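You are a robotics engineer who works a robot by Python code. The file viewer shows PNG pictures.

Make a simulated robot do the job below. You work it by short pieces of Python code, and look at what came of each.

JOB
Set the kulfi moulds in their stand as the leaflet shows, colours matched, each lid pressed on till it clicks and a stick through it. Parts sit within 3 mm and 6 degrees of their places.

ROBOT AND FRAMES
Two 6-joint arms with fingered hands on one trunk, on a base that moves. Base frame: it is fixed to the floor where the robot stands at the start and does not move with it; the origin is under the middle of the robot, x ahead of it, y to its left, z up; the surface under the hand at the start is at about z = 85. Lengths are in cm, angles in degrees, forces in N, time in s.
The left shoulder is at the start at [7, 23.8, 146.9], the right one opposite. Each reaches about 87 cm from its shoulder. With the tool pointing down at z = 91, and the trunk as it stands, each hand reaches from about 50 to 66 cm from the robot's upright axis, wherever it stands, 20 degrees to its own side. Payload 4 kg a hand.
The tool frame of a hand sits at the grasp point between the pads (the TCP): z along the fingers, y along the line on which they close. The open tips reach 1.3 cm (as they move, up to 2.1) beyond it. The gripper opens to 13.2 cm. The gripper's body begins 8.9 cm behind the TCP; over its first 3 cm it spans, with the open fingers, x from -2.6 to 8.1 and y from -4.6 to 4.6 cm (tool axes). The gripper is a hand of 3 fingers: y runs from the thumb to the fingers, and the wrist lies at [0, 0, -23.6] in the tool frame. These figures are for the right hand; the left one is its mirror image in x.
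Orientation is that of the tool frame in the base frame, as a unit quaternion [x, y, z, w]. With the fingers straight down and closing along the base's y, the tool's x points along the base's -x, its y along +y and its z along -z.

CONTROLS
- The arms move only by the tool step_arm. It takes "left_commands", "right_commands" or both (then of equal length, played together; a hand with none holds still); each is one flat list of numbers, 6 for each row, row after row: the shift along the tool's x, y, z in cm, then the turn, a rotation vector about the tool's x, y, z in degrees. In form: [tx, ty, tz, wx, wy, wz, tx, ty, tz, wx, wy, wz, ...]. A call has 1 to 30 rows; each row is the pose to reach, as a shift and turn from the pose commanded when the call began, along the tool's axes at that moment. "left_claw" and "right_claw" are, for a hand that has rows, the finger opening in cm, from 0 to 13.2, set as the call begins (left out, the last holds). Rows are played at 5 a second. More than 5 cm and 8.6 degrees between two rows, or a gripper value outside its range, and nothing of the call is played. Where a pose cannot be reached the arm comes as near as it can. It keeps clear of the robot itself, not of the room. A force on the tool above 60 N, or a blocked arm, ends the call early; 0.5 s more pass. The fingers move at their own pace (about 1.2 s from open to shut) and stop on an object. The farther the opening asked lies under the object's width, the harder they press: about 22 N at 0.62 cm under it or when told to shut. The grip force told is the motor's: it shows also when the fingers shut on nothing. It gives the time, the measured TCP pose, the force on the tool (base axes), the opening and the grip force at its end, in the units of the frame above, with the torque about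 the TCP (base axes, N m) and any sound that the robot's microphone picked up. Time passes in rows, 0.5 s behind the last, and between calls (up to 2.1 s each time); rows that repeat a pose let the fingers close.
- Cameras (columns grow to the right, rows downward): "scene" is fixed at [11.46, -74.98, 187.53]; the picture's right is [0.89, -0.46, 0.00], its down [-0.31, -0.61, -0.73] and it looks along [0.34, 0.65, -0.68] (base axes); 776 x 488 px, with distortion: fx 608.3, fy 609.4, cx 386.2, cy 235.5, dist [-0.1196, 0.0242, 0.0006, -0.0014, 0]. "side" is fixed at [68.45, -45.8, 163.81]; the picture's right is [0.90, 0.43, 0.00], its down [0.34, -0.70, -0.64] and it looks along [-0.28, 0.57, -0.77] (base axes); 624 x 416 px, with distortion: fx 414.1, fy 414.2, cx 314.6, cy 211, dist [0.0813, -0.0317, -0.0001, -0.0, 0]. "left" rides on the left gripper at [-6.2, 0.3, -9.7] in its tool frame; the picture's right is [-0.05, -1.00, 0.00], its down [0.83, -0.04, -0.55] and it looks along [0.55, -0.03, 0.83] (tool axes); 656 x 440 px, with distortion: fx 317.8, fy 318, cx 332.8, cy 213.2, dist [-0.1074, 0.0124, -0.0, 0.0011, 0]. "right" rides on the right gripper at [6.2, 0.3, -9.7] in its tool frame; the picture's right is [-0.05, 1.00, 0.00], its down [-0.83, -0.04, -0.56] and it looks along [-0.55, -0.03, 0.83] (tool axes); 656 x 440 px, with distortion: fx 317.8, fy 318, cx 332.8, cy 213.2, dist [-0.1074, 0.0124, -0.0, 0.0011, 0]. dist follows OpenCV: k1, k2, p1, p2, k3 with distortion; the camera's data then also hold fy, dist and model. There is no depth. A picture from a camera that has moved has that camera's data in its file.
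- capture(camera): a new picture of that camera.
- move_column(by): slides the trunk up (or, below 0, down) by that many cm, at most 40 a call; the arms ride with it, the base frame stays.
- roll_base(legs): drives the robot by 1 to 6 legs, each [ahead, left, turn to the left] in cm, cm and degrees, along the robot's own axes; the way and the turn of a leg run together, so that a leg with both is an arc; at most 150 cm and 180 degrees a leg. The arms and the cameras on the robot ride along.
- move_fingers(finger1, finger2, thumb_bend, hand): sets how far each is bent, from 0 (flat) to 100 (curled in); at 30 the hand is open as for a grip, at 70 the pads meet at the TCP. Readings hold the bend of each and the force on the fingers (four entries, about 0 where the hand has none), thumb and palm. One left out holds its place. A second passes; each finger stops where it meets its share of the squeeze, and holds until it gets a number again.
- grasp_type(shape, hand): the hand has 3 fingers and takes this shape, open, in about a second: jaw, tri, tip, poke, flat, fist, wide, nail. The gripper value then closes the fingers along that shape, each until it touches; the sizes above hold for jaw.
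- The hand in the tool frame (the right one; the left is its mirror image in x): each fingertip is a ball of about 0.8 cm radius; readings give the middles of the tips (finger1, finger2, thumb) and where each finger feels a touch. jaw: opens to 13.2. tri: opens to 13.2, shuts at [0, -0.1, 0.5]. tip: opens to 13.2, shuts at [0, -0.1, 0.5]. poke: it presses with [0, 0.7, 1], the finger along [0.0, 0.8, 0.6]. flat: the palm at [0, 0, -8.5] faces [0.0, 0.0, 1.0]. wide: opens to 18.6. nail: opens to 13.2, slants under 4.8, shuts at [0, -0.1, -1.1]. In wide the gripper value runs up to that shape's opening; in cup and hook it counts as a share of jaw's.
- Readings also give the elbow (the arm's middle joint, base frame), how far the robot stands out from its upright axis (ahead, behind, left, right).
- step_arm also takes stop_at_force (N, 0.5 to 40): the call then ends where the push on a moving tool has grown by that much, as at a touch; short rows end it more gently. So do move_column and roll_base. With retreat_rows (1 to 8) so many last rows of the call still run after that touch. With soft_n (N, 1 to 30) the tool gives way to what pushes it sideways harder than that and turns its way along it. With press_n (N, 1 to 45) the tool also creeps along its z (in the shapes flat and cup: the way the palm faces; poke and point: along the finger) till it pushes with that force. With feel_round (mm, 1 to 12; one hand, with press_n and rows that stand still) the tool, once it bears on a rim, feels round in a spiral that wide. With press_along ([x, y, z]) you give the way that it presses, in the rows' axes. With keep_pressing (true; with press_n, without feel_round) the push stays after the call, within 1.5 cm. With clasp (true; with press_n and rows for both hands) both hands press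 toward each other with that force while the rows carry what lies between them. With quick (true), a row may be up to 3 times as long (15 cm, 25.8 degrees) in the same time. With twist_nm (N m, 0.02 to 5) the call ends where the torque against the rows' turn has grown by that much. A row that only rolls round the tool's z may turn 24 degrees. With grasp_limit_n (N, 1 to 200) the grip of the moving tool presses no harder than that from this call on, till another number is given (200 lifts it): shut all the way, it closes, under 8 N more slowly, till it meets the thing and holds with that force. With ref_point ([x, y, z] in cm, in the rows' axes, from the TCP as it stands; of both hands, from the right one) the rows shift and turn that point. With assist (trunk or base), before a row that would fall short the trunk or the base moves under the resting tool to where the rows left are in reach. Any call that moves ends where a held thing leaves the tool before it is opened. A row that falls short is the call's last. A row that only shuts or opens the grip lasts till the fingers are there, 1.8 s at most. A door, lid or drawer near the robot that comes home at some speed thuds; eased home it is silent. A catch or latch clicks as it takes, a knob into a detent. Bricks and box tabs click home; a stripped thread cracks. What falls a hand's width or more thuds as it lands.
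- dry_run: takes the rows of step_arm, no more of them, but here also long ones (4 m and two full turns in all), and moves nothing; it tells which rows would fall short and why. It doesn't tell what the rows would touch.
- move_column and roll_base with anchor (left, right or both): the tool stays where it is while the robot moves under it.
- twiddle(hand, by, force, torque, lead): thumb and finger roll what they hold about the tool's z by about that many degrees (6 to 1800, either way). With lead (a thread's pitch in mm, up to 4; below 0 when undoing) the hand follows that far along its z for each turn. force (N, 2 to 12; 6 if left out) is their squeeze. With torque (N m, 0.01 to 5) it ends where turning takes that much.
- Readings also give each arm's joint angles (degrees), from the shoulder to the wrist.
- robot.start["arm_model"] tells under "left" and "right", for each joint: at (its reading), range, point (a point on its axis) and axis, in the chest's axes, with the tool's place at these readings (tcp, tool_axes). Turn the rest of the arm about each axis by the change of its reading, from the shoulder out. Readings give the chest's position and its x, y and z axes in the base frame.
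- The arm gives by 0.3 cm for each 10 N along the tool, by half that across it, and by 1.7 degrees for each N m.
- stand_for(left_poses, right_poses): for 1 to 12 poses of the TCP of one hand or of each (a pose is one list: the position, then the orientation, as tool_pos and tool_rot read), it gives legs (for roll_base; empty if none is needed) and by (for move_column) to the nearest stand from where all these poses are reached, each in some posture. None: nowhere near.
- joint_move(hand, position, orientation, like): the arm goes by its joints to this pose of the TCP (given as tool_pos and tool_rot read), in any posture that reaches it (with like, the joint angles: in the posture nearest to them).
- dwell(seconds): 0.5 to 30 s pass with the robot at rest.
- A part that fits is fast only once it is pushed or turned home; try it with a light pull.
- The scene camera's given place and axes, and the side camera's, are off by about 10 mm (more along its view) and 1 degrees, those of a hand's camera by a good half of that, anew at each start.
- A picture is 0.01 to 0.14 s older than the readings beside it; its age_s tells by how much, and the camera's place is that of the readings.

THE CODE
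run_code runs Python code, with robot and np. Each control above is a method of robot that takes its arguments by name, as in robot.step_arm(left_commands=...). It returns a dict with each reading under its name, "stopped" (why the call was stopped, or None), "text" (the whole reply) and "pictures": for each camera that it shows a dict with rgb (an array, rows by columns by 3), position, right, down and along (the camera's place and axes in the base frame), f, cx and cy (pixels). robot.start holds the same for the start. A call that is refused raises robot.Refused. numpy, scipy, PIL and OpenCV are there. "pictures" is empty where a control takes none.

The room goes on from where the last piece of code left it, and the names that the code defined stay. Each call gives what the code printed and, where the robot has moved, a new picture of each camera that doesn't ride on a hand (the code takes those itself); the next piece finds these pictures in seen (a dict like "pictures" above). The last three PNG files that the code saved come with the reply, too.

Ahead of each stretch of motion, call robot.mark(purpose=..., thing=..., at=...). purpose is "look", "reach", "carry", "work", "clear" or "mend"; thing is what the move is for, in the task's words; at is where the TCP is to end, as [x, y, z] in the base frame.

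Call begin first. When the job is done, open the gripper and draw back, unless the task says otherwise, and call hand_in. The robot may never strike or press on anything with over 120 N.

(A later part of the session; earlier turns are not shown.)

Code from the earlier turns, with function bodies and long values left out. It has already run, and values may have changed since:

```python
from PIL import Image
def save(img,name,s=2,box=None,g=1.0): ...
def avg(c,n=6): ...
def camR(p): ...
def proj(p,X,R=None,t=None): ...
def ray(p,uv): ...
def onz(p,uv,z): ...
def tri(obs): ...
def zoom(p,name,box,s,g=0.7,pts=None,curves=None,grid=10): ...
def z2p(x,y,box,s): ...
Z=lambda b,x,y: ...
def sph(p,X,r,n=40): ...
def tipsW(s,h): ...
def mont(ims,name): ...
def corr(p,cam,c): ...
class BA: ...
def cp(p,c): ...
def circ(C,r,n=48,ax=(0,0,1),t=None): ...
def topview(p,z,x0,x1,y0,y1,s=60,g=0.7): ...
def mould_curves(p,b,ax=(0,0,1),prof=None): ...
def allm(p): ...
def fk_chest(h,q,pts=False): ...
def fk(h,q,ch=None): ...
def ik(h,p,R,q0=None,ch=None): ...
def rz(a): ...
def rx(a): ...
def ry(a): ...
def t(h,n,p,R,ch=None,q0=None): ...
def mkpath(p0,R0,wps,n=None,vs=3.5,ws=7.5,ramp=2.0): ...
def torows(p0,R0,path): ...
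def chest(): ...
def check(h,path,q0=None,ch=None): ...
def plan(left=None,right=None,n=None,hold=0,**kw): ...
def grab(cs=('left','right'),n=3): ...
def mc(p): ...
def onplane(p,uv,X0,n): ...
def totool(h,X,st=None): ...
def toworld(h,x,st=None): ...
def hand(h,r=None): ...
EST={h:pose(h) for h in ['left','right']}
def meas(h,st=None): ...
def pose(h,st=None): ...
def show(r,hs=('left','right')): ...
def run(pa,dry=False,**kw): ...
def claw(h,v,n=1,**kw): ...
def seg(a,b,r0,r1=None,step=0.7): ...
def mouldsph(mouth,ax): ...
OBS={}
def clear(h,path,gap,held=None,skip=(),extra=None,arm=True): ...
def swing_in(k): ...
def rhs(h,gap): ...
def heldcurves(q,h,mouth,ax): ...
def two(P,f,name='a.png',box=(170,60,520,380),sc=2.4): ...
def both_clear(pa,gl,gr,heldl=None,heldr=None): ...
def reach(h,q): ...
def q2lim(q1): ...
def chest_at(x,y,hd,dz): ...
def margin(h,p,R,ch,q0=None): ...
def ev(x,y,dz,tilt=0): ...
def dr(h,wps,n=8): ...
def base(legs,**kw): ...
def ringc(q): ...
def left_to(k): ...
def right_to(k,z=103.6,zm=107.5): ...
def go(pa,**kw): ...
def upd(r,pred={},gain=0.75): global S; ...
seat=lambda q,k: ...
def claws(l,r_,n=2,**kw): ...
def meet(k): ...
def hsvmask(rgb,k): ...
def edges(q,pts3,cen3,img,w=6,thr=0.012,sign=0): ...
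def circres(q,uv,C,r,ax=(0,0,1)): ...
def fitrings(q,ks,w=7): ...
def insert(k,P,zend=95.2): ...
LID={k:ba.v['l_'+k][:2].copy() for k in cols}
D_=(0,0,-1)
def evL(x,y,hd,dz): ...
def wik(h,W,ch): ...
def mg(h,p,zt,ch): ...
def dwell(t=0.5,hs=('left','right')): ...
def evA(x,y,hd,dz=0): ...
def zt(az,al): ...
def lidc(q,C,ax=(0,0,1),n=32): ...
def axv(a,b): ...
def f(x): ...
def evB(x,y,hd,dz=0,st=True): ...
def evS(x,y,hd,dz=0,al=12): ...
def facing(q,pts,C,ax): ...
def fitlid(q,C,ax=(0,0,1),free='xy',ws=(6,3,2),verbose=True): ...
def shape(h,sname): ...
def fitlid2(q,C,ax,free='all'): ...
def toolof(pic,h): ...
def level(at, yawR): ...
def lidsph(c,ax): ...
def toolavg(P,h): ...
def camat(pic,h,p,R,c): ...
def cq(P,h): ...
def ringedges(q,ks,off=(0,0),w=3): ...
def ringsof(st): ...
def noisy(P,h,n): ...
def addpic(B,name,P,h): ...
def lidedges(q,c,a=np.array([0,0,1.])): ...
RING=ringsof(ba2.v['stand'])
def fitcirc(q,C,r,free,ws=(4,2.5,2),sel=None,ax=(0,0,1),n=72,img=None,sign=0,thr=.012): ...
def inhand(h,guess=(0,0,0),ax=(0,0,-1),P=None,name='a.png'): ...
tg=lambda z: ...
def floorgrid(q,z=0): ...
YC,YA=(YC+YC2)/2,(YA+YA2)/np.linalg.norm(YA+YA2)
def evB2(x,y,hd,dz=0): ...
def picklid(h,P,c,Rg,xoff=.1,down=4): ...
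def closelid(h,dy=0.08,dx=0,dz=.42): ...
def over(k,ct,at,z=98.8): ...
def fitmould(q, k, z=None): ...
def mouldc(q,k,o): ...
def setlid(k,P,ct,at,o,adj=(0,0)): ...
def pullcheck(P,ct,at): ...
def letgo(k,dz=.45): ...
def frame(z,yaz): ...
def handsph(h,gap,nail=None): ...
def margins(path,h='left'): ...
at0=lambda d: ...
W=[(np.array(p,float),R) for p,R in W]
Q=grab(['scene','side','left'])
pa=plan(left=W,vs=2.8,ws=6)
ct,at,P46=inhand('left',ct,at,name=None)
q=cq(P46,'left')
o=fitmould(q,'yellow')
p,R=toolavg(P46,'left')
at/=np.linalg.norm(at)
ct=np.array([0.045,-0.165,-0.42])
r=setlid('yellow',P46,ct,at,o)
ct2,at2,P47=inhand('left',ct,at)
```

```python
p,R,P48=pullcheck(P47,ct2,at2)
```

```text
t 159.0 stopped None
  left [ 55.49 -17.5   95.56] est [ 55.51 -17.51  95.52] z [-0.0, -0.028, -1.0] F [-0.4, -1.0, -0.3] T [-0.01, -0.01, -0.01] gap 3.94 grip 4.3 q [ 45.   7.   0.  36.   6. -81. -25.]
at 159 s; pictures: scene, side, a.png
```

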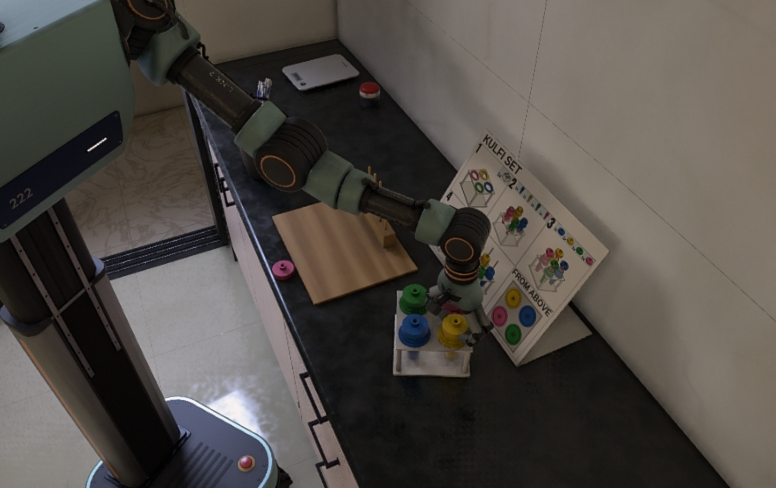

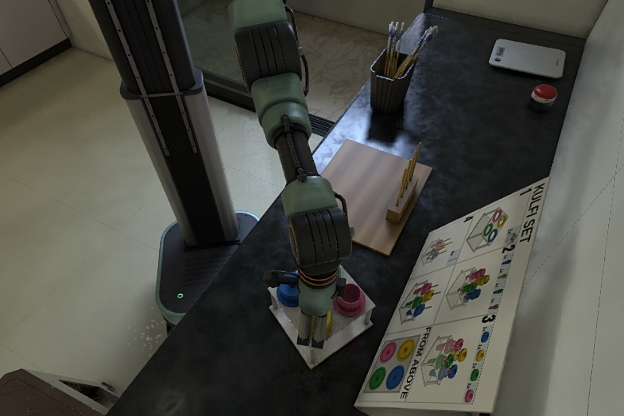

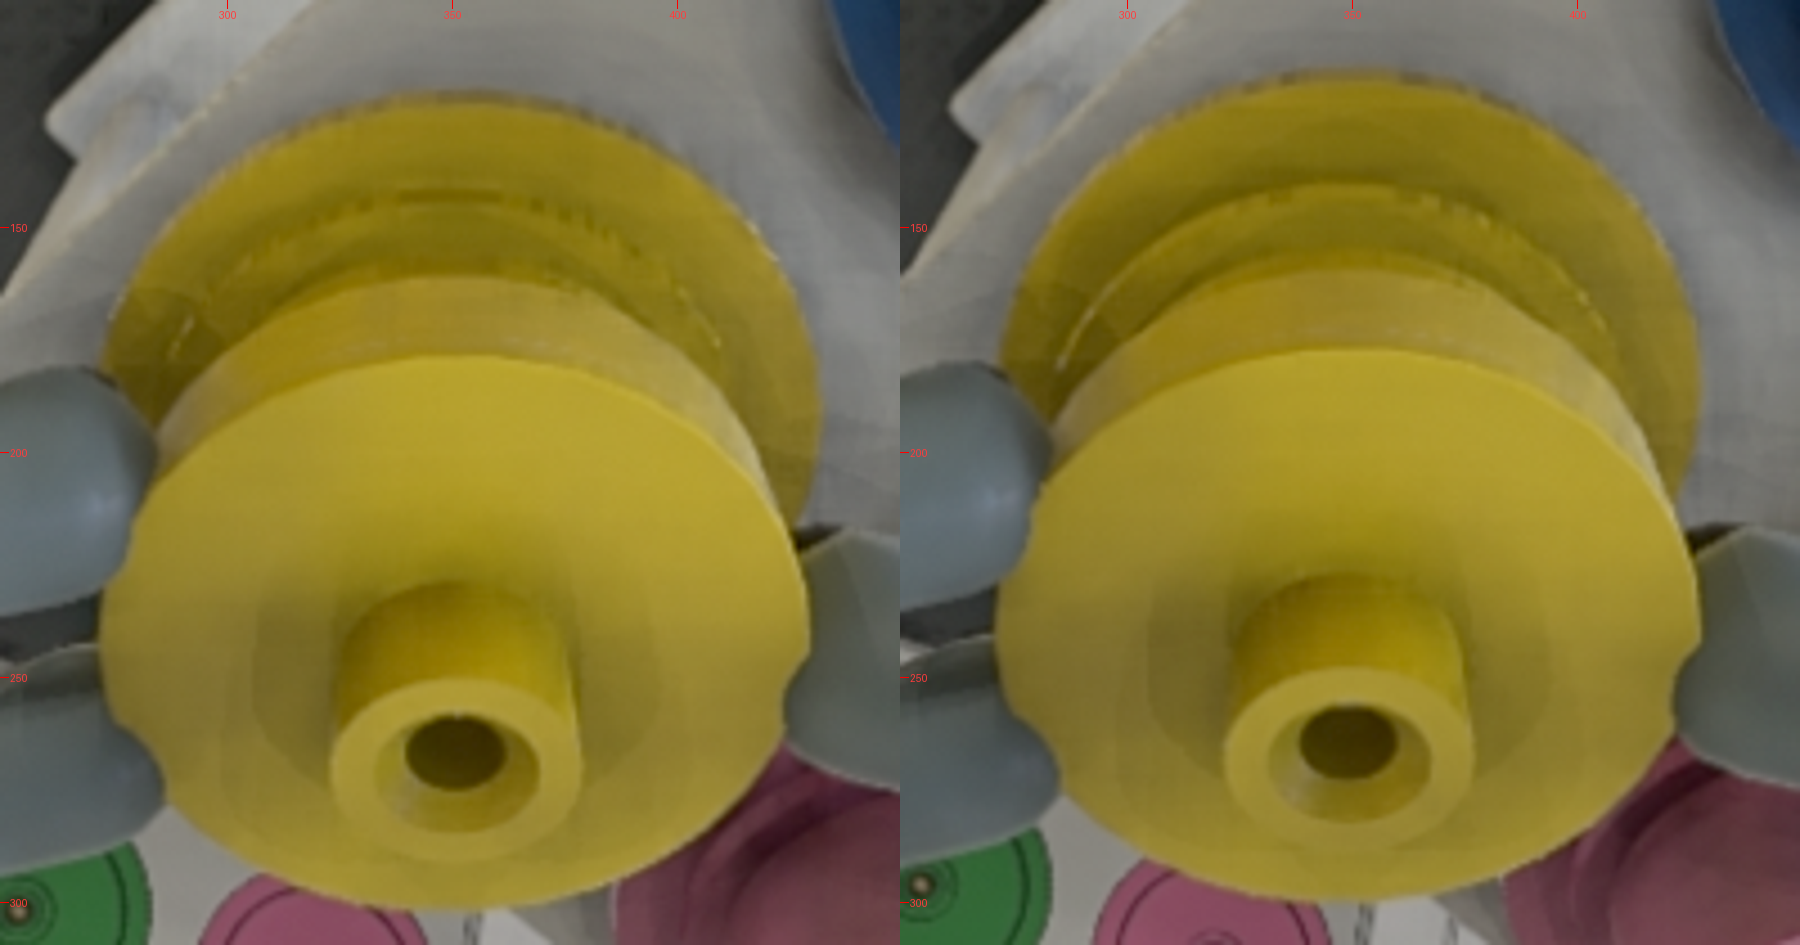

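```python
letgo('yellow',dz=.5)
p,R=pose('left')
c=np.array([*LID['pink'],85.06])
for az in(-70,-80,-90,-100):
    Rg=frame(D_,az)
    W=[(p+[0,0,3.9],R),(np.array([50.5,-6,100]),frame(D_,-76)),(np.array([41,11,95]),frame(D_,(az-76)/2)),(c+[0,0,3.2],Rg)]
    pa=plan(left=W,vs=2.8,ws=6)
    print(az,len(pa['left']));margins(pa['left']+[(c,Rg)]);clear('left',pa['left'],5.7,skip=('lyellow','pyellow','ringyellow'));run(pa,dry=True)
```

```text
t 159.7 stopped None
  left [ 55.48 -17.6   95.01] est [ 55.49 -17.58  95.01] z [-0.002, -0.031, -1.0] F [-1.6, 0.1, 1.7] T [0.0, 0.01, -0.05] gap 3.94 grip 4.6 q [ 46.   7.   0.  34.   6. -79. -25.]
t 161.0 stopped None
  left [ 55.5  -17.62  94.98] est [ 55.5  -17.61  94.99] z [-0.0, -0.028, -1.0] F [0.5, -0.4, -0.2] T [-0.02, -0.02, 0.01] gap 5.67 grip 0.0 q [ 46.   7.   0.  34.   6. -79. -25.]
  extra {'left_mean force': [-0.15, 0.25, 0.41], 'right_mean force': [0.19, -0.24, -0.01]}
  tips [[-1.16, 3.61, -0.56], [1.25, 3.76, -0.42], [-0.02, -3.82, -0.51]] ff [0.1, 0.0, 0.0, 0.0, 0.0, 0.1] {}
-70 21
  margins [5, 7, 10, 13, 10, 8, 7, 6, 6, 6, 7, 9, 10, 9, 8, 8, 7, 7, 7, 7, 6, 7]
  clear left zmin 88.0 {'ringblue': (np.float64(2.5), 0, [-0.0, -4.0, -1.0]), 'ringpink': (np.float64(2.6), 0, [-0.0, -4.0, -1.0]), 'pblue': (np.float64(2.4), 0, [-0.0, -5.0, -2.0]), 'pgreen': (np.float64(2.5), 0, [-0.0, -5.0, -2.0]), 'ppink': (np.float64(2.5), 0, [-0.0, -5.0, -2.0]), 'lblue': (np.float64(2.1), 0, [-0.0, -5.0, -2.0]), 'lgreen': (np.float64(2.0), 0, [-0.0, -5.0, -2.0]), 'plid': (np.float64(2.1), 20, [-0.0, -4.0, -1.0])}
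  left n 21 maxerr 0.00 bad [] qmin [ -41.    7.    0.   34.    6. -106.  -25.] qmax [ 47.  33.   0. 118.  29. -72.  -1.]
['every row is in reach']
-80 21
  margins [5, 7, 10, 13, 10, 8, 7, 6, 6, 6, 7, 9, 10, 9, 8, 8, 7, 7, 7, 7, 6, 7]
  clear left zmin 88.0 {'ringblue': (np.float64(2.5), 0, [-0.0, -4.0, -1.0]), 'ringpink': (np.float64(2.6), 0, [-0.0, -4.0, -1.0]), 'pblue': (np.float64(2.4), 0, [-0.0, -5.0, -2.0]), 'pgreen': (np.float64(2.5), 0, [-0.0, -5.0, -2.0]), 'ppink': (np.float64(2.5), 0, [-0.0, -5.0, -2.0]), 'lblue': (np.float64(2.1), 0, [-0.0, -5.0, -2.0]), 'lgreen': (np.float64(2.0), 0, [-0.0, -5.0, -2.0]), 'plid': (np.float64(2.2), 20, [-0.0, -4.0, -1.0])}
  left n 21 maxerr 0.00 bad [] qmin [ -41.    7.    0.   34.    6. -106.  -25.] qmax [ 47.  33.   0. 118.  29. -72.  -9.]
['every row is in reach']
-90 21
  margins [5, 7, 10, 13, 10, 8, 7, 6, 6, 6, 7, 9, 10, 9, 8, 8, 7, 7, 7, 7, 6, 7]
  clear left zmin 88.0 {'ringblue': (np.float64(2.5), 0, [-0.0, -4.0, -1.0]), 'ringpink': (np.float64(2.6), 0, [-0.0, -4.0, -1.0]), 'pblue': (np.float64(2.4), 0, [-0.0, -5.0, -2.0]), 'pgreen': (np.float64(2.5), 0, [-0.0, -5.0, -2.0]), 'ppink': (np.float64(2.5), 0, [-0.0, -5.0, -2.0]), 'lblue': (np.float64(2.1), 0, [-0.0, -5.0, -2.0]), 'lgreen': (np.float64(2.0), 0, [-0.0, -5.0, -2.0]), 'plid': (np.float64(2.1), 20, [-0.0, -4.0, -1.0])}
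  left n 21 maxerr 0.00 bad [] qmin [ -41.    7.    0.   34.    6. -106.  -25.] qmax [ 47.  33.   0. 118.  29. -72. -15.]
['every row is in reach']
-100 21
  margins [5, 7, 10, 13, 10, 8, 7, 6, 6, 6, 7, 9, 10, 9, 8, 8, 7, 7, 7, 7, 6, 7]
  clear left zmin 88.0 {'ringblue': (np.float64(2.5), 0, [-0.0, -4.0, -1.0]), 'ringpink': (np.float64(2.6), 0, [-0.0, -4.0, -1.0]), 'pblue': (np.float64(2.4), 0, [-0.0, -5.0, -2.0]), 'pgreen': (np.float64(2.5), 0, [-0.0, -5.0, -2.0]), 'ppink': (np.float64(2.5), 0, [-0.0, -5.0, -2.0]), 'lblue': (np.float64(2.1), 0, [-0.0, -5.0, -2.0]), 'lgreen': (np.float64(2.0), 0, [-0.0, -5.0, -2.0]), 'plid': (np.float64(2.2), 20, [-0.0, -4.0, -1.0])}
  left n 21 maxerr 0.00 bad [] qmin [ -41.    7.    0.   34.    6. -106.  -31.] qmax [ 47.  33.   0. 118.  29. -72. -20.]
['every row is in reach']
at 161 s; pictures: scene, side
```

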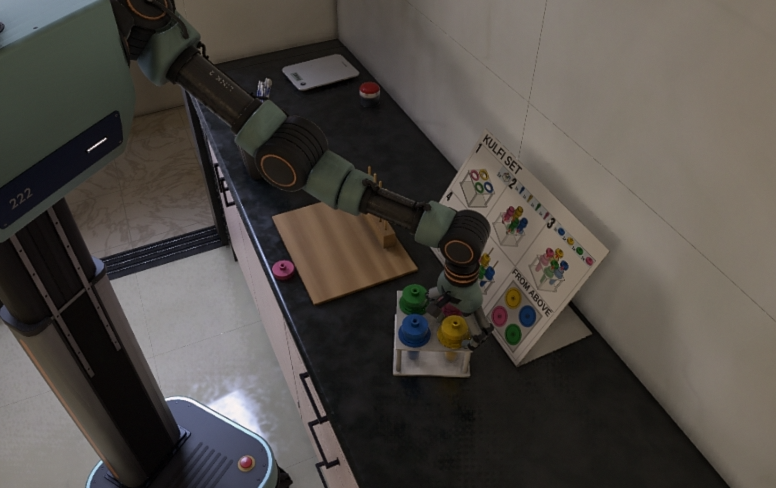

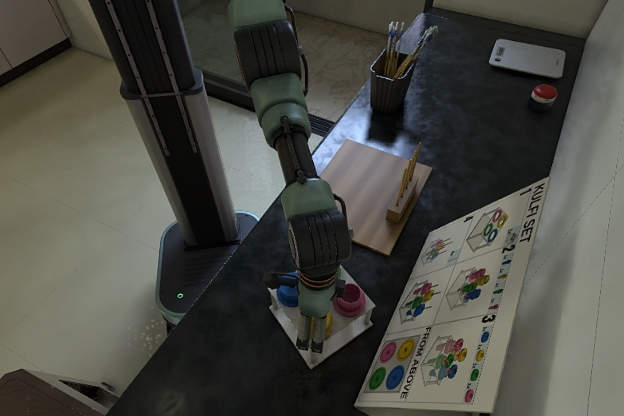

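```python
Rg=frame(D_,-90)@rx(-1)
W=[(p+[0,0,4.3],R),(np.array([50.5,-6,100]),frame(D_,-78)),(np.array([41,11,95]),frame(D_,-85)),(c+[0,0,3.1],Rg)]
pa=plan(left=W,vs=2.8,ws=6)
for x in pa['left'][:6]:print(x[0])
clear('left',pa['left'],5.7)
robot.mark(purpose='reach',thing='pink lid',at=(c+[0,0,.3]).tolist())
r=go(pa,left_claw=5.6)
P49=grab(['left']);q=cq(P49,'left')
cc,aa=fitlid2(q,c,np.array([0,0,1.]))
zoom(q,'a.png',(150,0,520,340),3,curves=lidc(q,cc,aa),grid=50)
```

```text
[ 55.5  -17.61  95.88]
[ 55.5  -17.61  97.67]
[ 55.12 -16.7   99.57]
[ 54.11 -14.23  99.79]
[ 53.07 -11.77  99.9 ]
[52.01 -9.31 99.96]
  clear left zmin 87.8 {'ringblue': (np.float64(2.5), 0, [-0.0, -4.0, -1.0]), 'ringpink': (np.float64(2.6), 0, [-0.0, -4.0, -1.0]), 'ringyellow': (np.float64(1.3), 0, [-0.0, -4.0, -1.0]), 'pblue': (np.float64(2.4), 0, [-0.0, -5.0, -2.0]), 'pyellow': (np.float64(0.6), 0, [-0.0, -4.0, -1.0]), 'pgreen': (np.float64(2.5), 0, [-0.0, -5.0, -2.0]), 'ppink': (np.float64(2.5), 0, [-0.0, -5.0, -2.0]), 'lblue': (np.float64(2.1), 0, [-0.0, -5.0, -2.0]), 'lgreen': (np.float64(2.0), 0, [-0.0, -5.0, -2.0]), 'plid': (np.float64(2.0), 20, [-0.0, -4.0, -1.0]), 'lyellow': (np.float64(0.1), 0, [-0.0, -4.0, -1.0])}
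t 166.2 stopped None
  left [34.24 20.93 88.37] est [34.27 20.86 88.32] z [0.002, -0.012, -1.0] F [0.3, -0.1, 0.1] T [0.03, -0.02, 0.01] gap 5.62 grip 0.1 q [-42.  33.   0. 117.  25. -70. -20.]
  lid [34.5  20.68 85.18] [-0.002, 0.001, 1.0] n 138 med 0.16
at 166 s; pictures: scene, side, a.png
```

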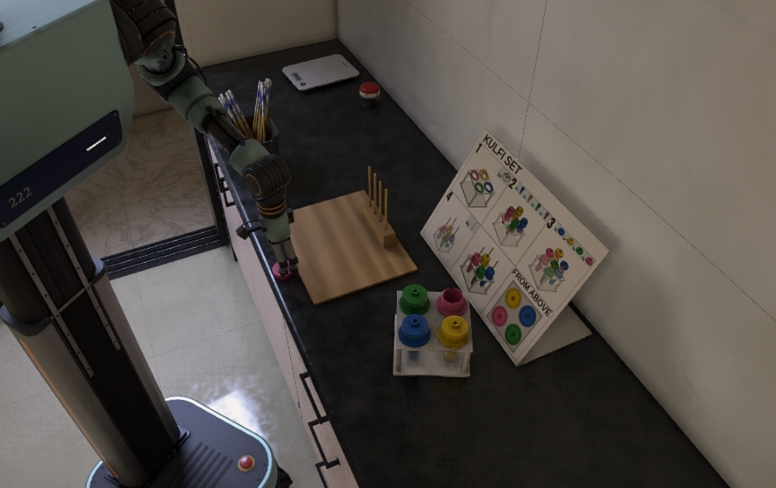

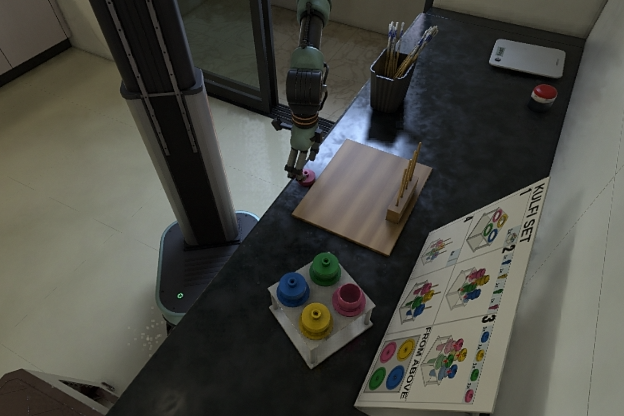

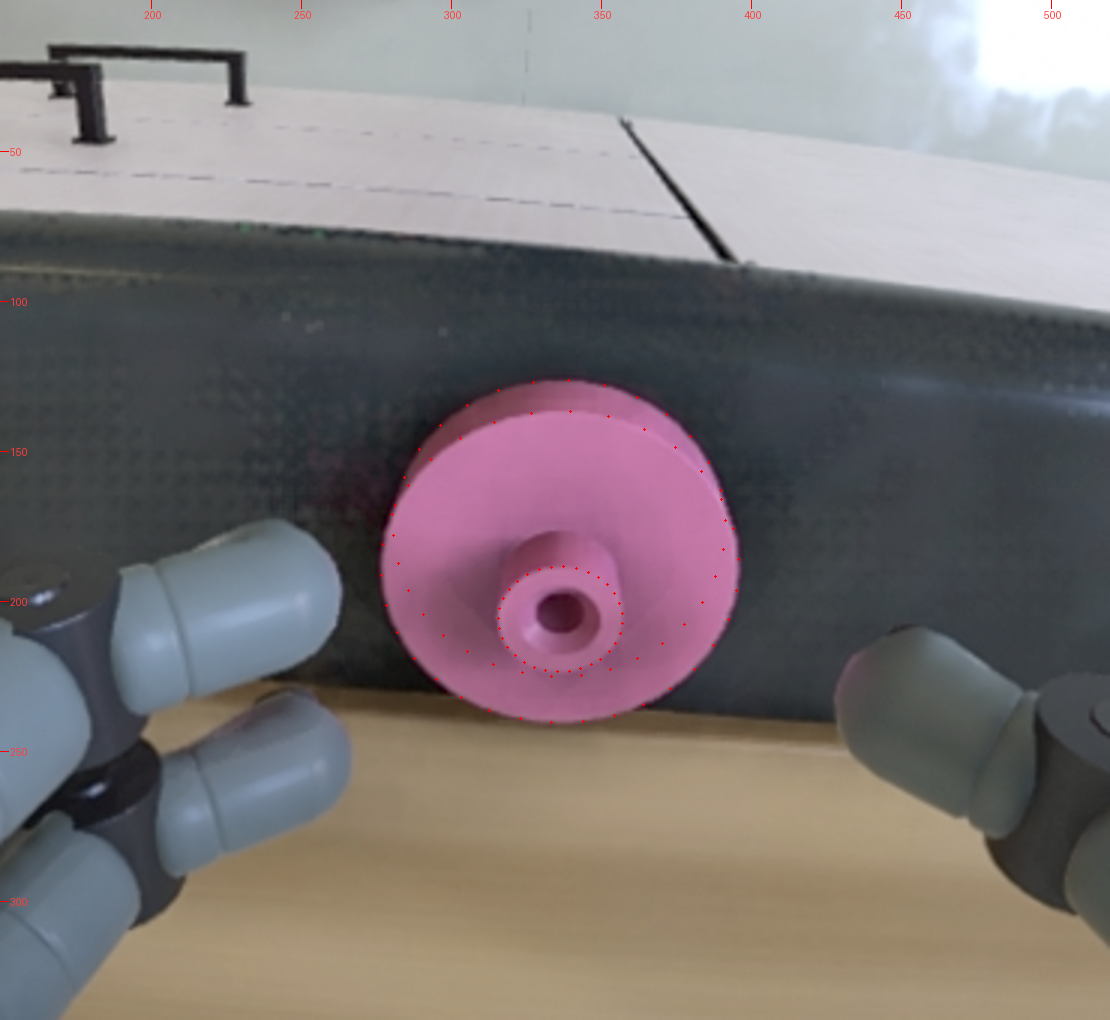

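```python
print(onz(q,np.array([[250,228],[420,239]]),85.06) if True else '')
r=picklid('left',P49,cc,Rg)
P50=grab(['left'])
ct,at,_=inhand('left',(0,0,-.1),P=P50)
```

```text
[[37.43 16.55 85.06]
 [37.71 25.13 85.06]]
t 168.6 stopped stopped in row 9 (left hand): the force on the tool changed by as much as was asked; the commanded pose now lies on the row's line, as far along as the tool got
  left [34.34 20.61 85.14] est [34.34 20.61 85.14] z [-0.004, -0.016, -1.0] F [-0.3, -0.6, 0.6] T [0.04, 0.01, 0.01] gap 5.2 grip 0.0 q [-39.  28.   0. 109.  24. -68. -26.]
  extra {'stopped in row 9 (left hand)': "the force on the tool changed by as much as was asked; the commanded pose now lies on the row's line, as far along as the tool got"}
  tips [[-1.1, 3.36, -0.83], [1.15, 3.38, -0.69], [0.01, -3.53, -0.9]] ff [0.0, 0.0, 0.1, 0.1, 0.5, 0.0] {'left_touch': [None, None, [0.32, -3.14, 0.15]]}
  lid [34.4  20.7  85.22] [0.0, -0.002, 1.0] n 144 med 0.12
  lid in tool [ 0.04 -0.07 -0.04] [-0.005, 0.019, -1.0]
at 169 s; pictures: scene, side, a.png
```

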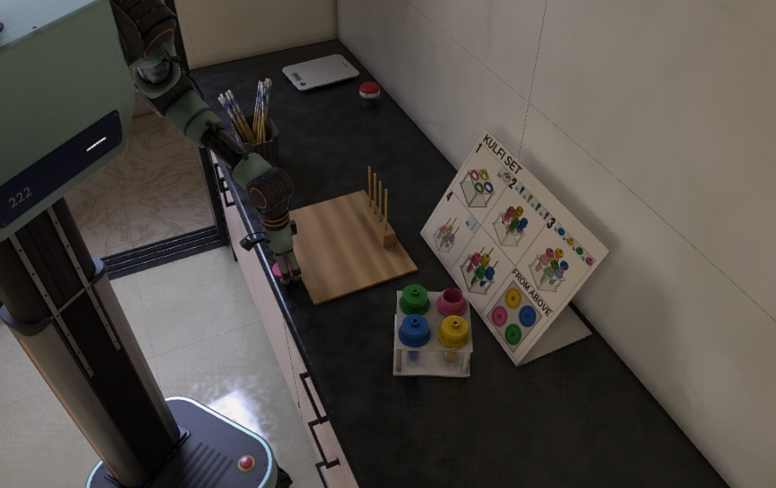

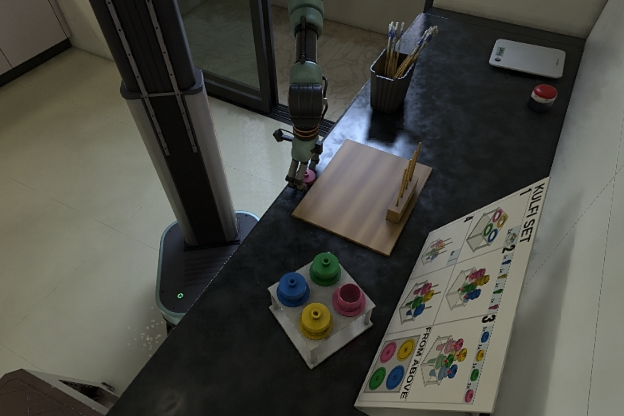

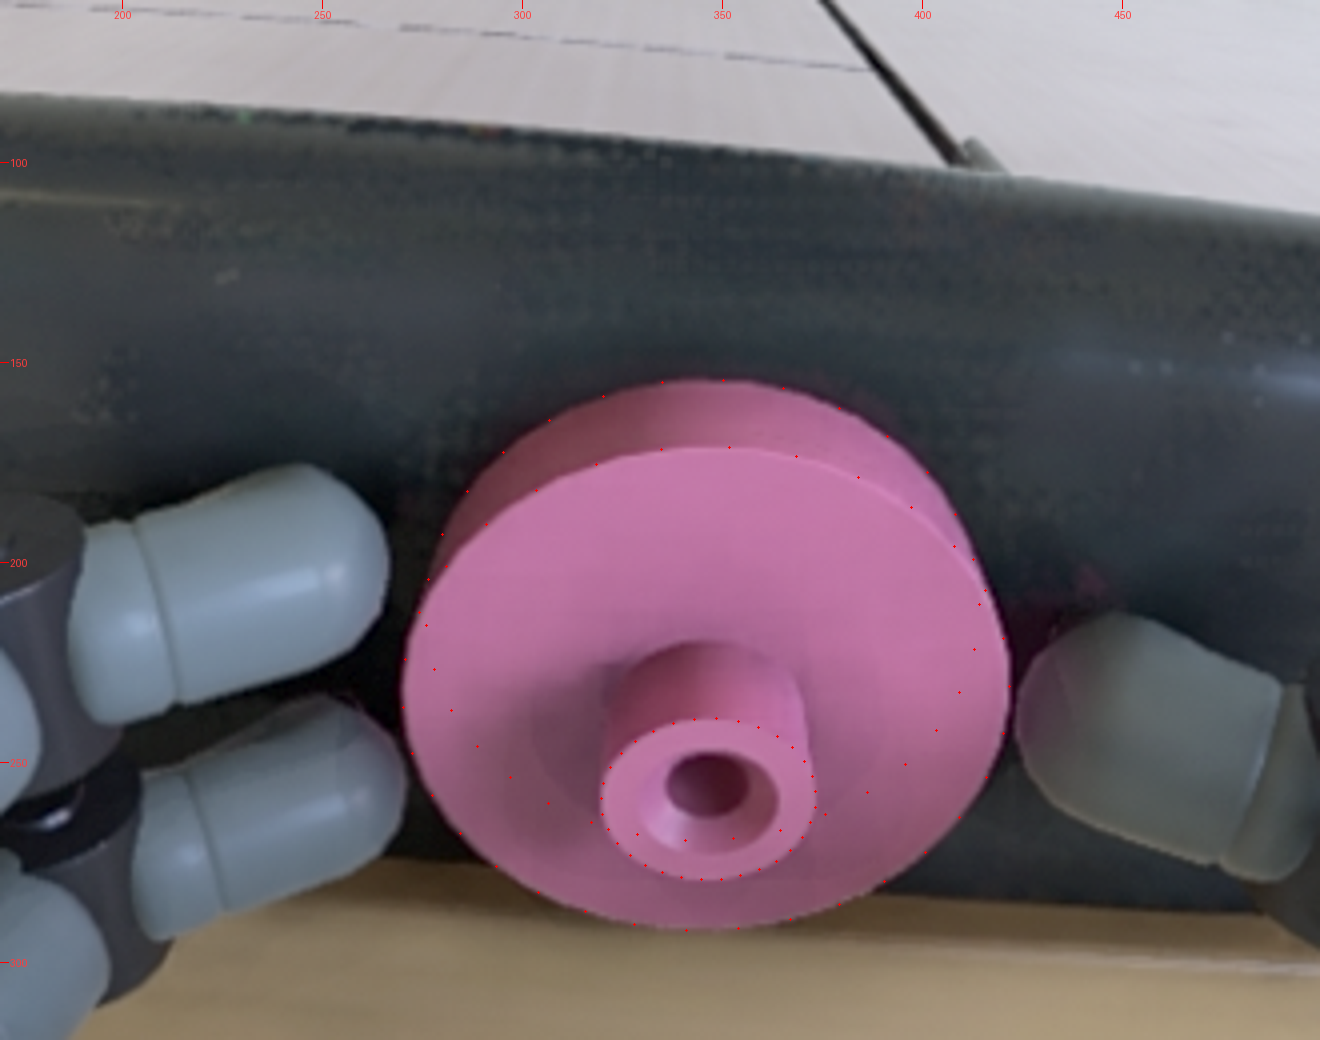

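```python
r=closelid('left',dy=0.08,dx=0.0,dz=.42)
if r['stopped'] is None and 3.6<r['left_finger_gap']<4.4:
    p,R=pose('left')
    robot.mark(purpose='carry',thing='pink lid',at=[59.0,-10.8,95.0])
    r=go({'left':[(p+[0,0,dz],R) for dz in(.3,.8,1.4)]})
    hand('left')
ct,at,P51=inhand('left',(0,-.15,-.45))
```

```text
t 170.2 stopped None
  left [34.45 20.56 84.58] est [34.42 20.55 84.62] z [-0.004, -0.016, -1.0] F [0.4, 0.4, 3.2] T [0.02, -0.02, 0.01] gap 4.0 grip 6.3 q [-38.  27.   0. 108.  23. -68. -26.]
  extra {'left_mean force': [0.48, 0.36, 3.32], 'right_mean force': [0.11, 0.21, -0.14]}
  tips [[-1.19, 2.65, -1.05], [1.29, 2.71, -1.09], [0.02, -3.22, -1.22]] ff [3.0, 3.1, 0.0, 0.0, 7.1, 0.0] {'left_touch': [[-0.9, 2.07, -1.06], [0.76, 2.25, -1.09], [0.09, -2.6, -0.91]]}
t 171.2 stopped None
  left [34.26 20.49 86.1 ] est [34.3  20.51 86.08] z [-0.004, -0.02, -1.0] F [-0.5, -0.2, -0.6] T [0.01, -0.04, 0.02] gap 3.95 grip 5.9 q [-40.  29.   0. 112.  24. -69. -24.]
  tips [[-1.14, 2.7, -1.07], [1.29, 2.71, -1.09], [0.02, -3.22, -1.22]] ff [2.6, 2.8, 0.1, 0.0, 5.4, 0.1] {'left_touch': [[-0.91, 2.1, -0.92], [0.77, 2.15, -1.04], [0.04, -2.52, -1.23]]}
  lid [34.32 20.75 86.46] [-0.028, -0.014, 0.999] n 127 med 0.16
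  lid in tool [ 0.02 -0.21 -0.36] [-0.033, 0.034, -0.999]
at 171 s; pictures: scene, side, a.png
```

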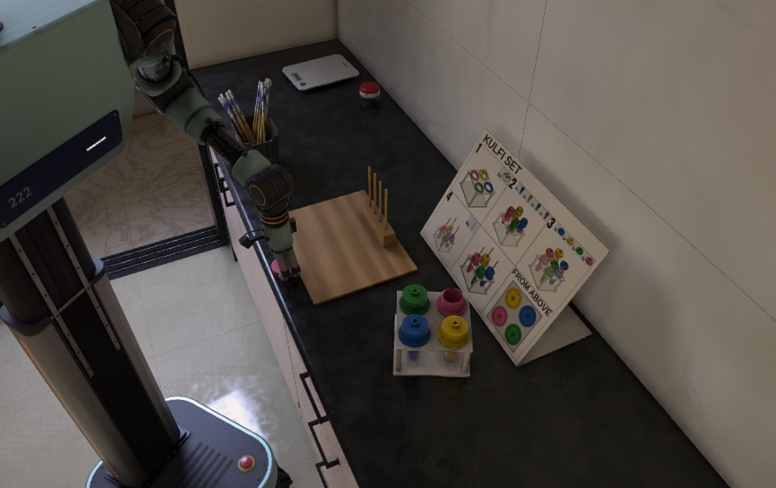

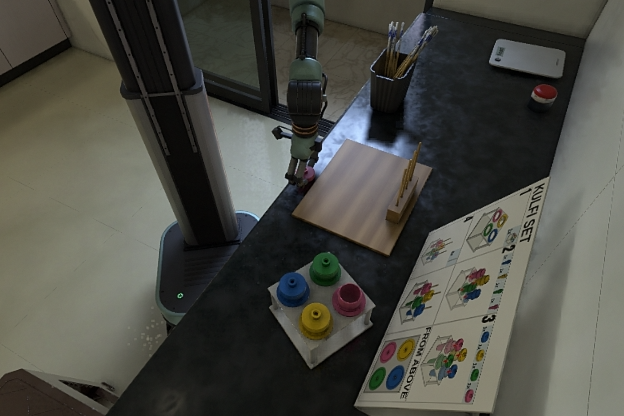

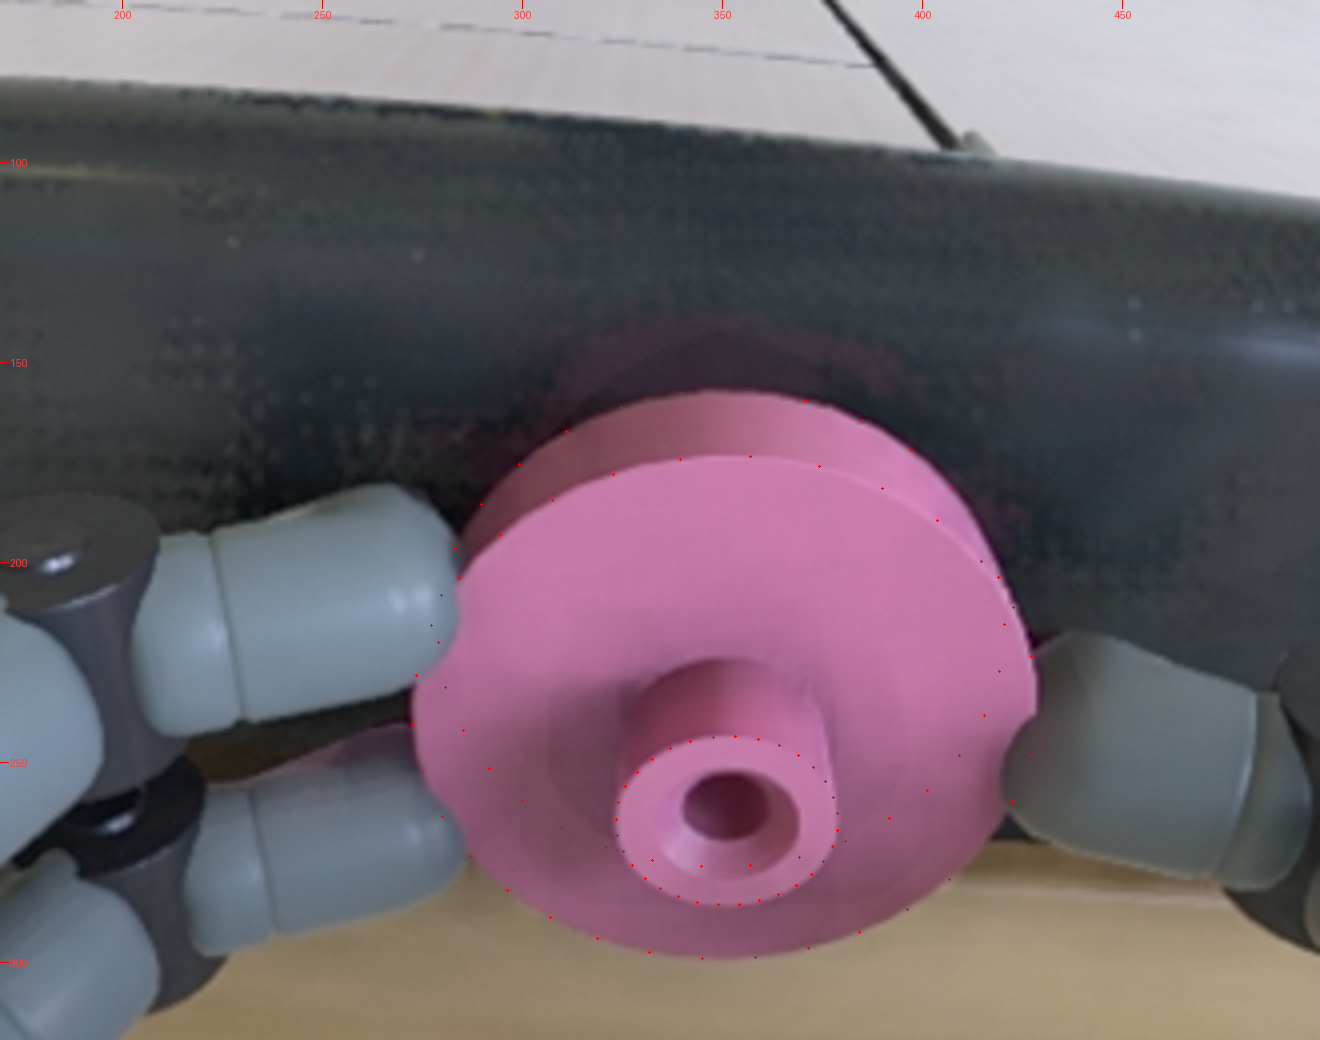

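```python
OBS.pop('plid',None)
p,R=pose('left')
W=[(p+[.6,-.5,2.6],R),(np.array([43,9,95.5]),frame(D_,-84)),(np.array([54.5,-4,99.8]),frame(D_,-76)),over('pink',ct,at,z=98.8)]
pa=plan(left=W,vs=2.8,ws=6)
print(len(pa['left']));margins(pa['left']);clear('left',pa['left'],4.0,held=lidsph(ct,at))
run(pa,dry=True)
clear('left',[over('pink',ct,at,z=98.8),over('pink',ct,at,z=95.2)][1:],5.7,skip=('ppink','ringpink')) if False else None
```

```text
19
  margins [7, 7, 7, 7, 7, 8, 9, 10, 11, 10, 9, 8, 8, 8, 9, 11, 13, 12, 10]
  clear left zmin 86.1 {'ppink': (np.float64(1.9), 18, [-0.0, -3.0, -1.0]), 'lgreen': (np.float64(2.2), 14, [-1.0, 3.0, -1.0]), 'lyellow': (np.float64(2.8), 18, [-1.0, 3.0, -1.0])}
  left n 19 maxerr 0.00 bad [] qmin [ -40.   15.    0.   50.   14. -103.  -29.] qmax [ 39.  35.   0. 118.  30. -70. -17.]
['every row is in reach']
at 171 s; pictures: scene, side
```

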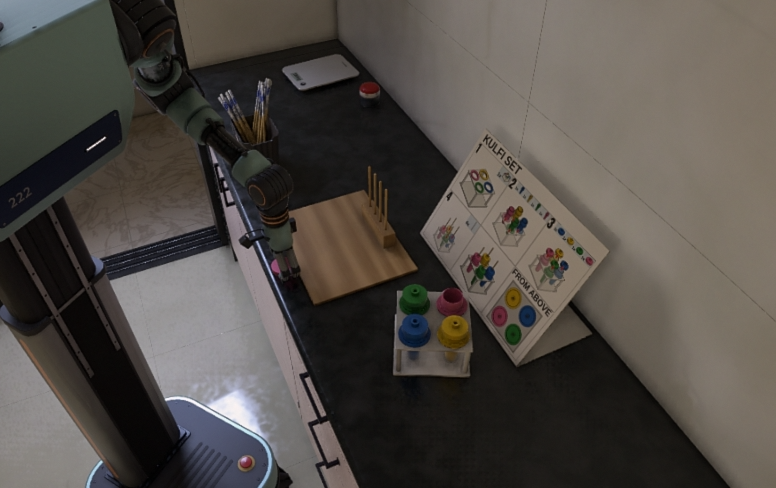

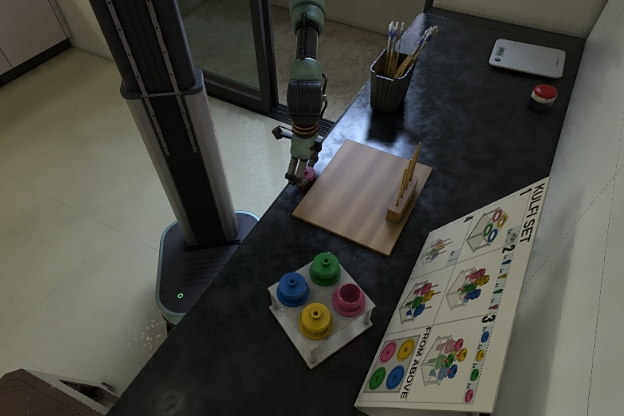

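```python
r=go(pa)
ct1,at1,P52=inhand('left',ct,at,name=None)
q=cq(P52,'left');o=fitmould(q,'pink')
p,R=toolavg(P52,'left')
zoom(q,'a.png',(150,40,520,340),3.5,curves=mouldc(q,'pink',o)+lidc(q,p+R@ct1,R@at1),grid=50)
```

```text
t 175.4 stopped None
  left [ 59.29 -11.07  98.47] est [ 59.23 -11.09  98.46] z [-0.021, -0.041, -0.999] F [-0.2, 0.6, 0.3] T [-0.02, 0.05, 0.05] gap 3.92 grip 6.1 q [ 38.  16.   0.  53.  15. -91. -28.]
  lid [ 59.23 -10.72  98.72] [0.026, -0.005, 1.0] n 128 med 0.19
  lid in tool [ 0.02 -0.21 -0.3 ] [-0.006, 0.047, -0.999]
  stand off [0.14 0.34 0.08] {'green': 18, 'pink': 31, 'yellow': 18} med 0.13
at 175 s; pictures: scene, side, a.png
```

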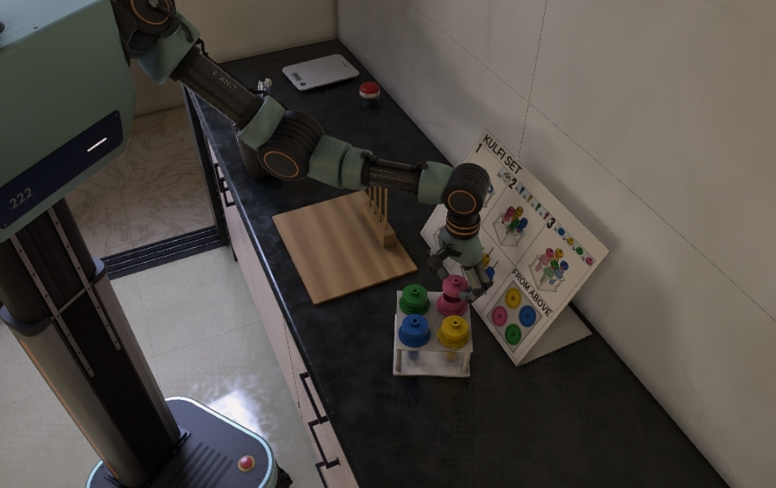

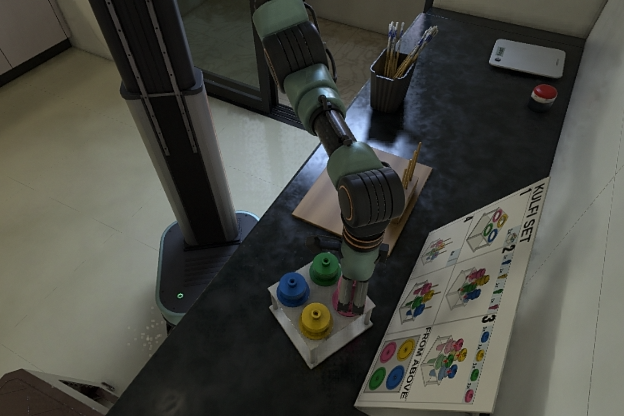

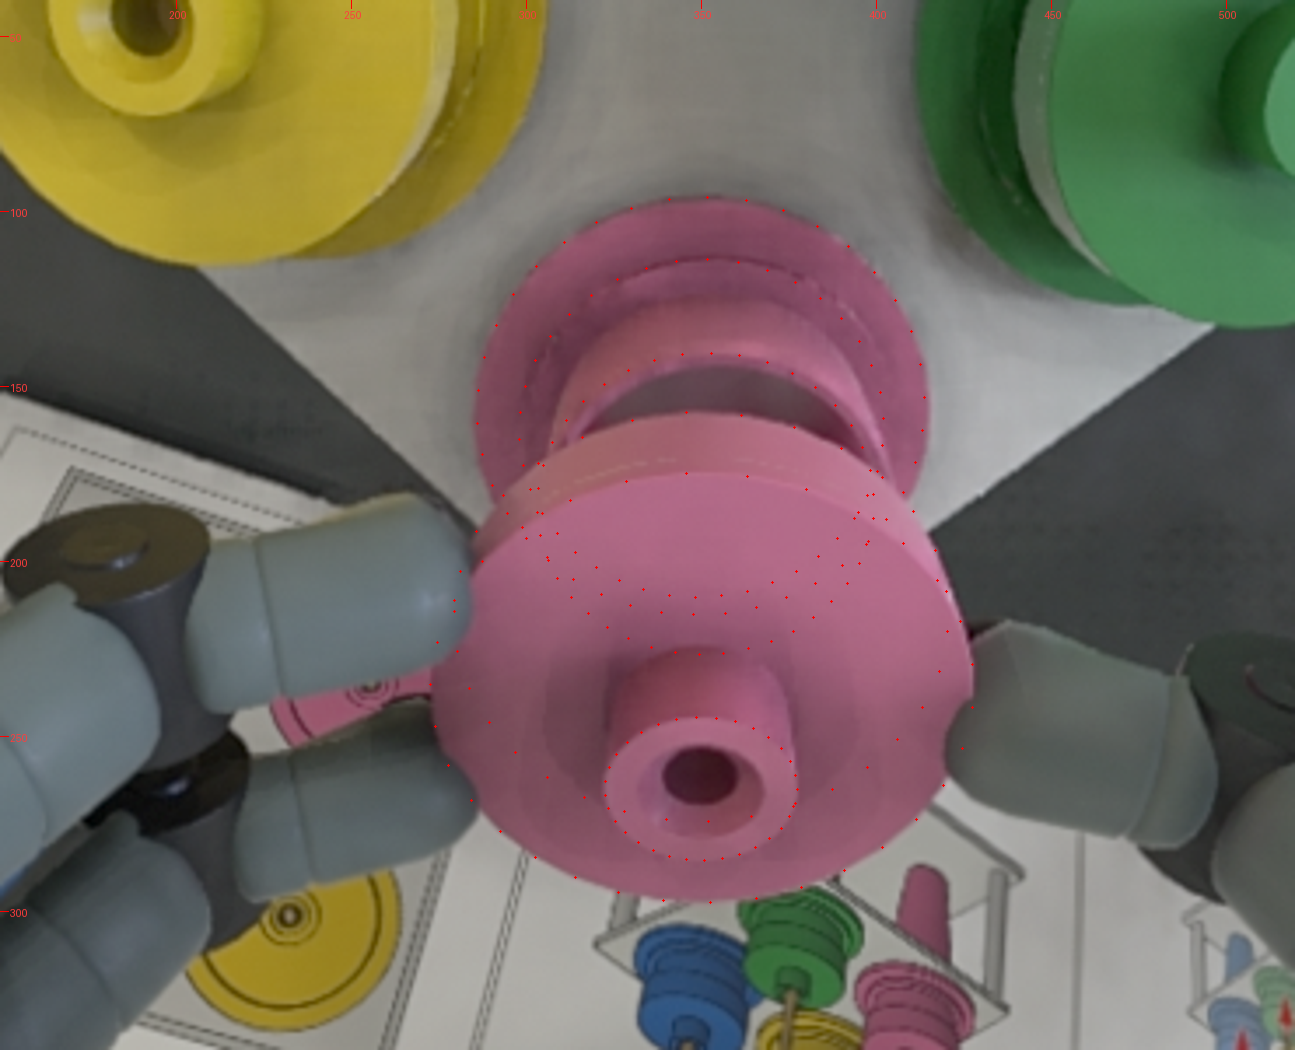

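```python
at=(at+2*at1);at/=np.linalg.norm(at);ct=ct1
robot.mark(purpose='work',thing='pink lid',at=[59.05,-10.9,95.0])
r=setlid('pink',P52,ct,at,o)
ct2,at2,P53=inhand('left',ct,at)
```

```text
t 178.3 stopped stopped in row 12 (left hand): the force on the tool changed by as much as was asked; the commanded pose now lies on the row's line, as far along as the tool got
  left [ 59.03 -11.13  95.61] est [ 59.03 -11.13  95.61] z [-0.004, -0.045, -0.999] F [0.0, 0.4, -0.3] T [0.01, -0.01, -0.01] gap 3.9 grip 6.0 q [ 37.  14.   0.  49.  14. -85. -29.]
  extra {'stopped in row 12 (left hand)': "the force on the tool changed by as much as was asked; the commanded pose now lies on the row's line, as far along as the tool got"}
  tips [[-1.18, 2.74, -1.07], [1.17, 2.68, -1.01], [-0.03, -3.21, -1.13]] ff [2.7, 2.4, 0.0, 0.0, 5.1, 0.0] {'left_touch': [[-0.86, 2.09, -0.92], [0.83, 2.14, -0.99], [-0.01, -2.47, -1.11]]}
  lid [ 58.94 -10.93  95.88] [-0.021, -0.03, 0.999] n 129 med 0.17
  lid in tool [ 0.06 -0.22 -0.31] [-0.045, 0.067, -0.997]
at 178 s; pictures: scene, side, a.png
```

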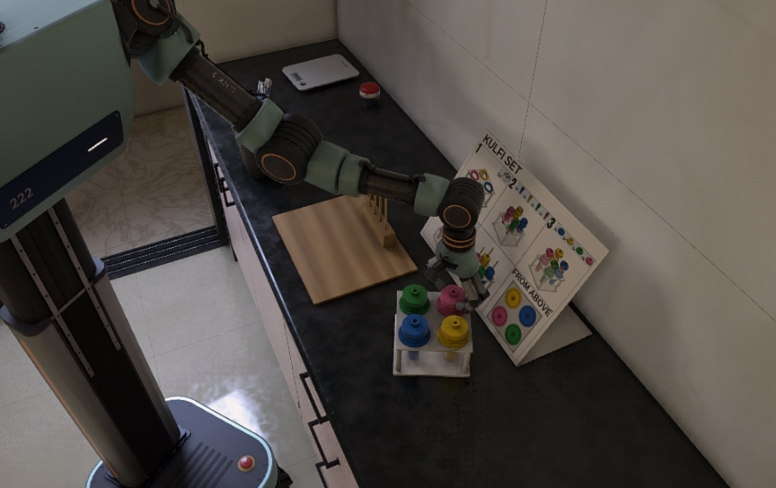

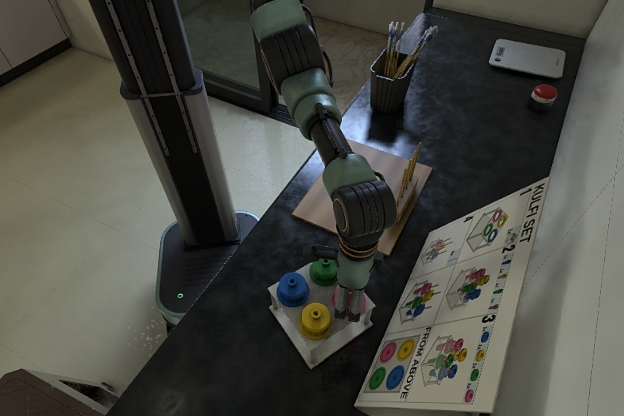

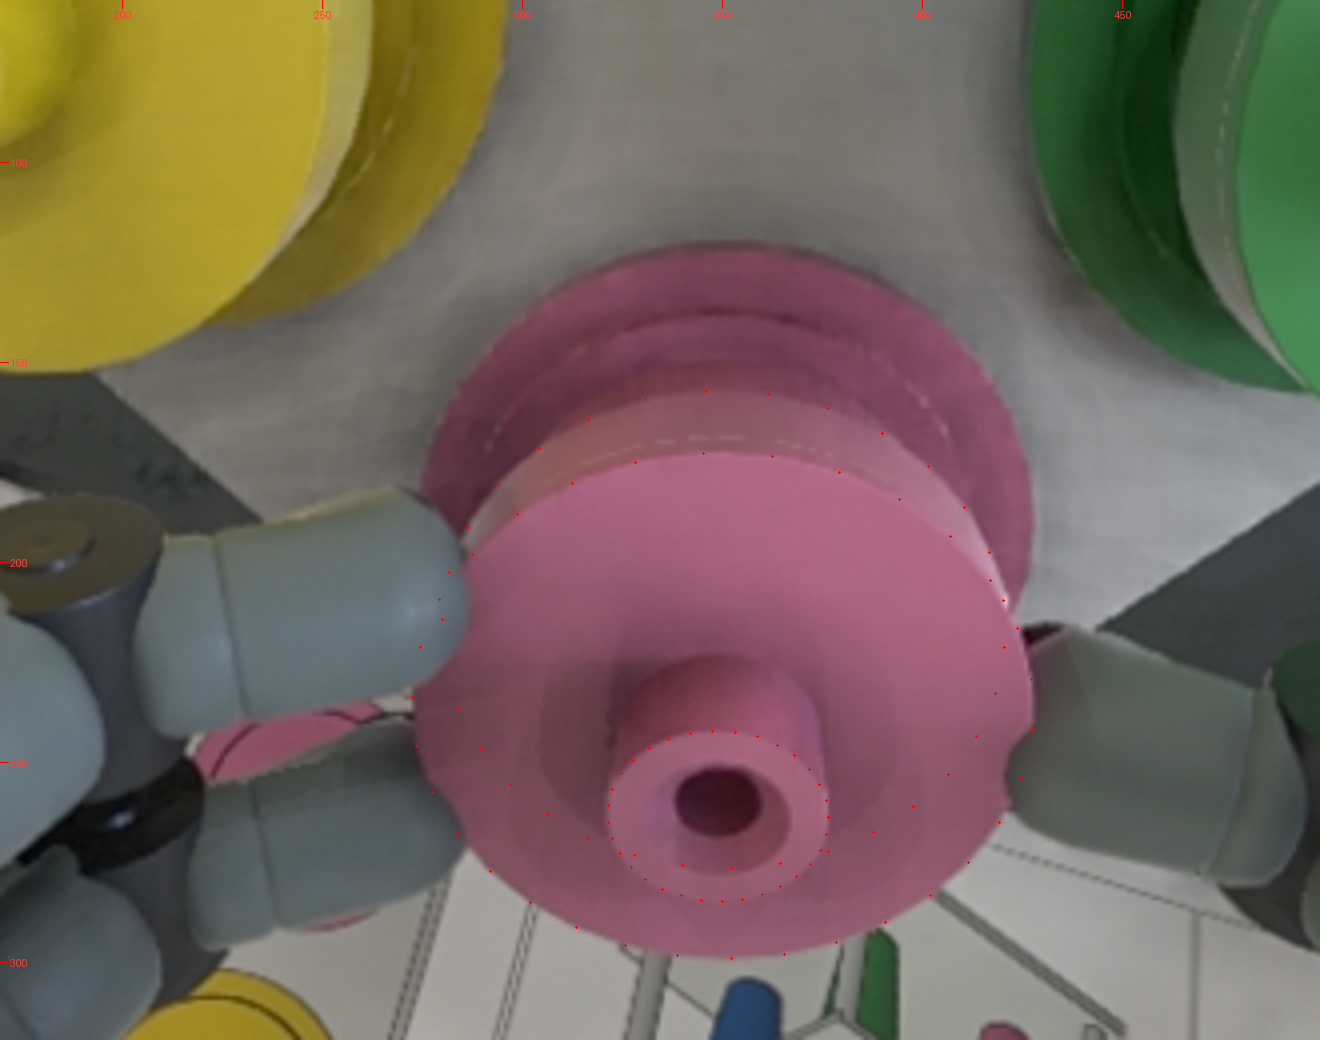

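```python
q=cq(P53,'left');o2=fitmould(q,'pink')
p,R=toolavg(P53,'left');EST['left']=(p,R)
print('lid',p+R@ct2,'mould',RING['pink']+o2[:2])
a3=(at+at2);a3/=np.linalg.norm(a3);Rt=level(a3,R)
tg=lambda z:(np.array([*(RING['pink']+o2[:2]),z+o2[2]])-Rt@ct2,Rt)
print(tg(95.6)[0],p)
```

```text
stand off [0.15 0.17 0.07] {'green': 17, 'pink': 22, 'yellow': 16} med 0.19
lid [ 58.94 -10.93  95.88] mould [ 59.01 -10.84]
[ 59.02 -11.09  95.38] [ 58.94 -11.17  95.58]
at 178 s; pictures: none, as the robot has not moved
```

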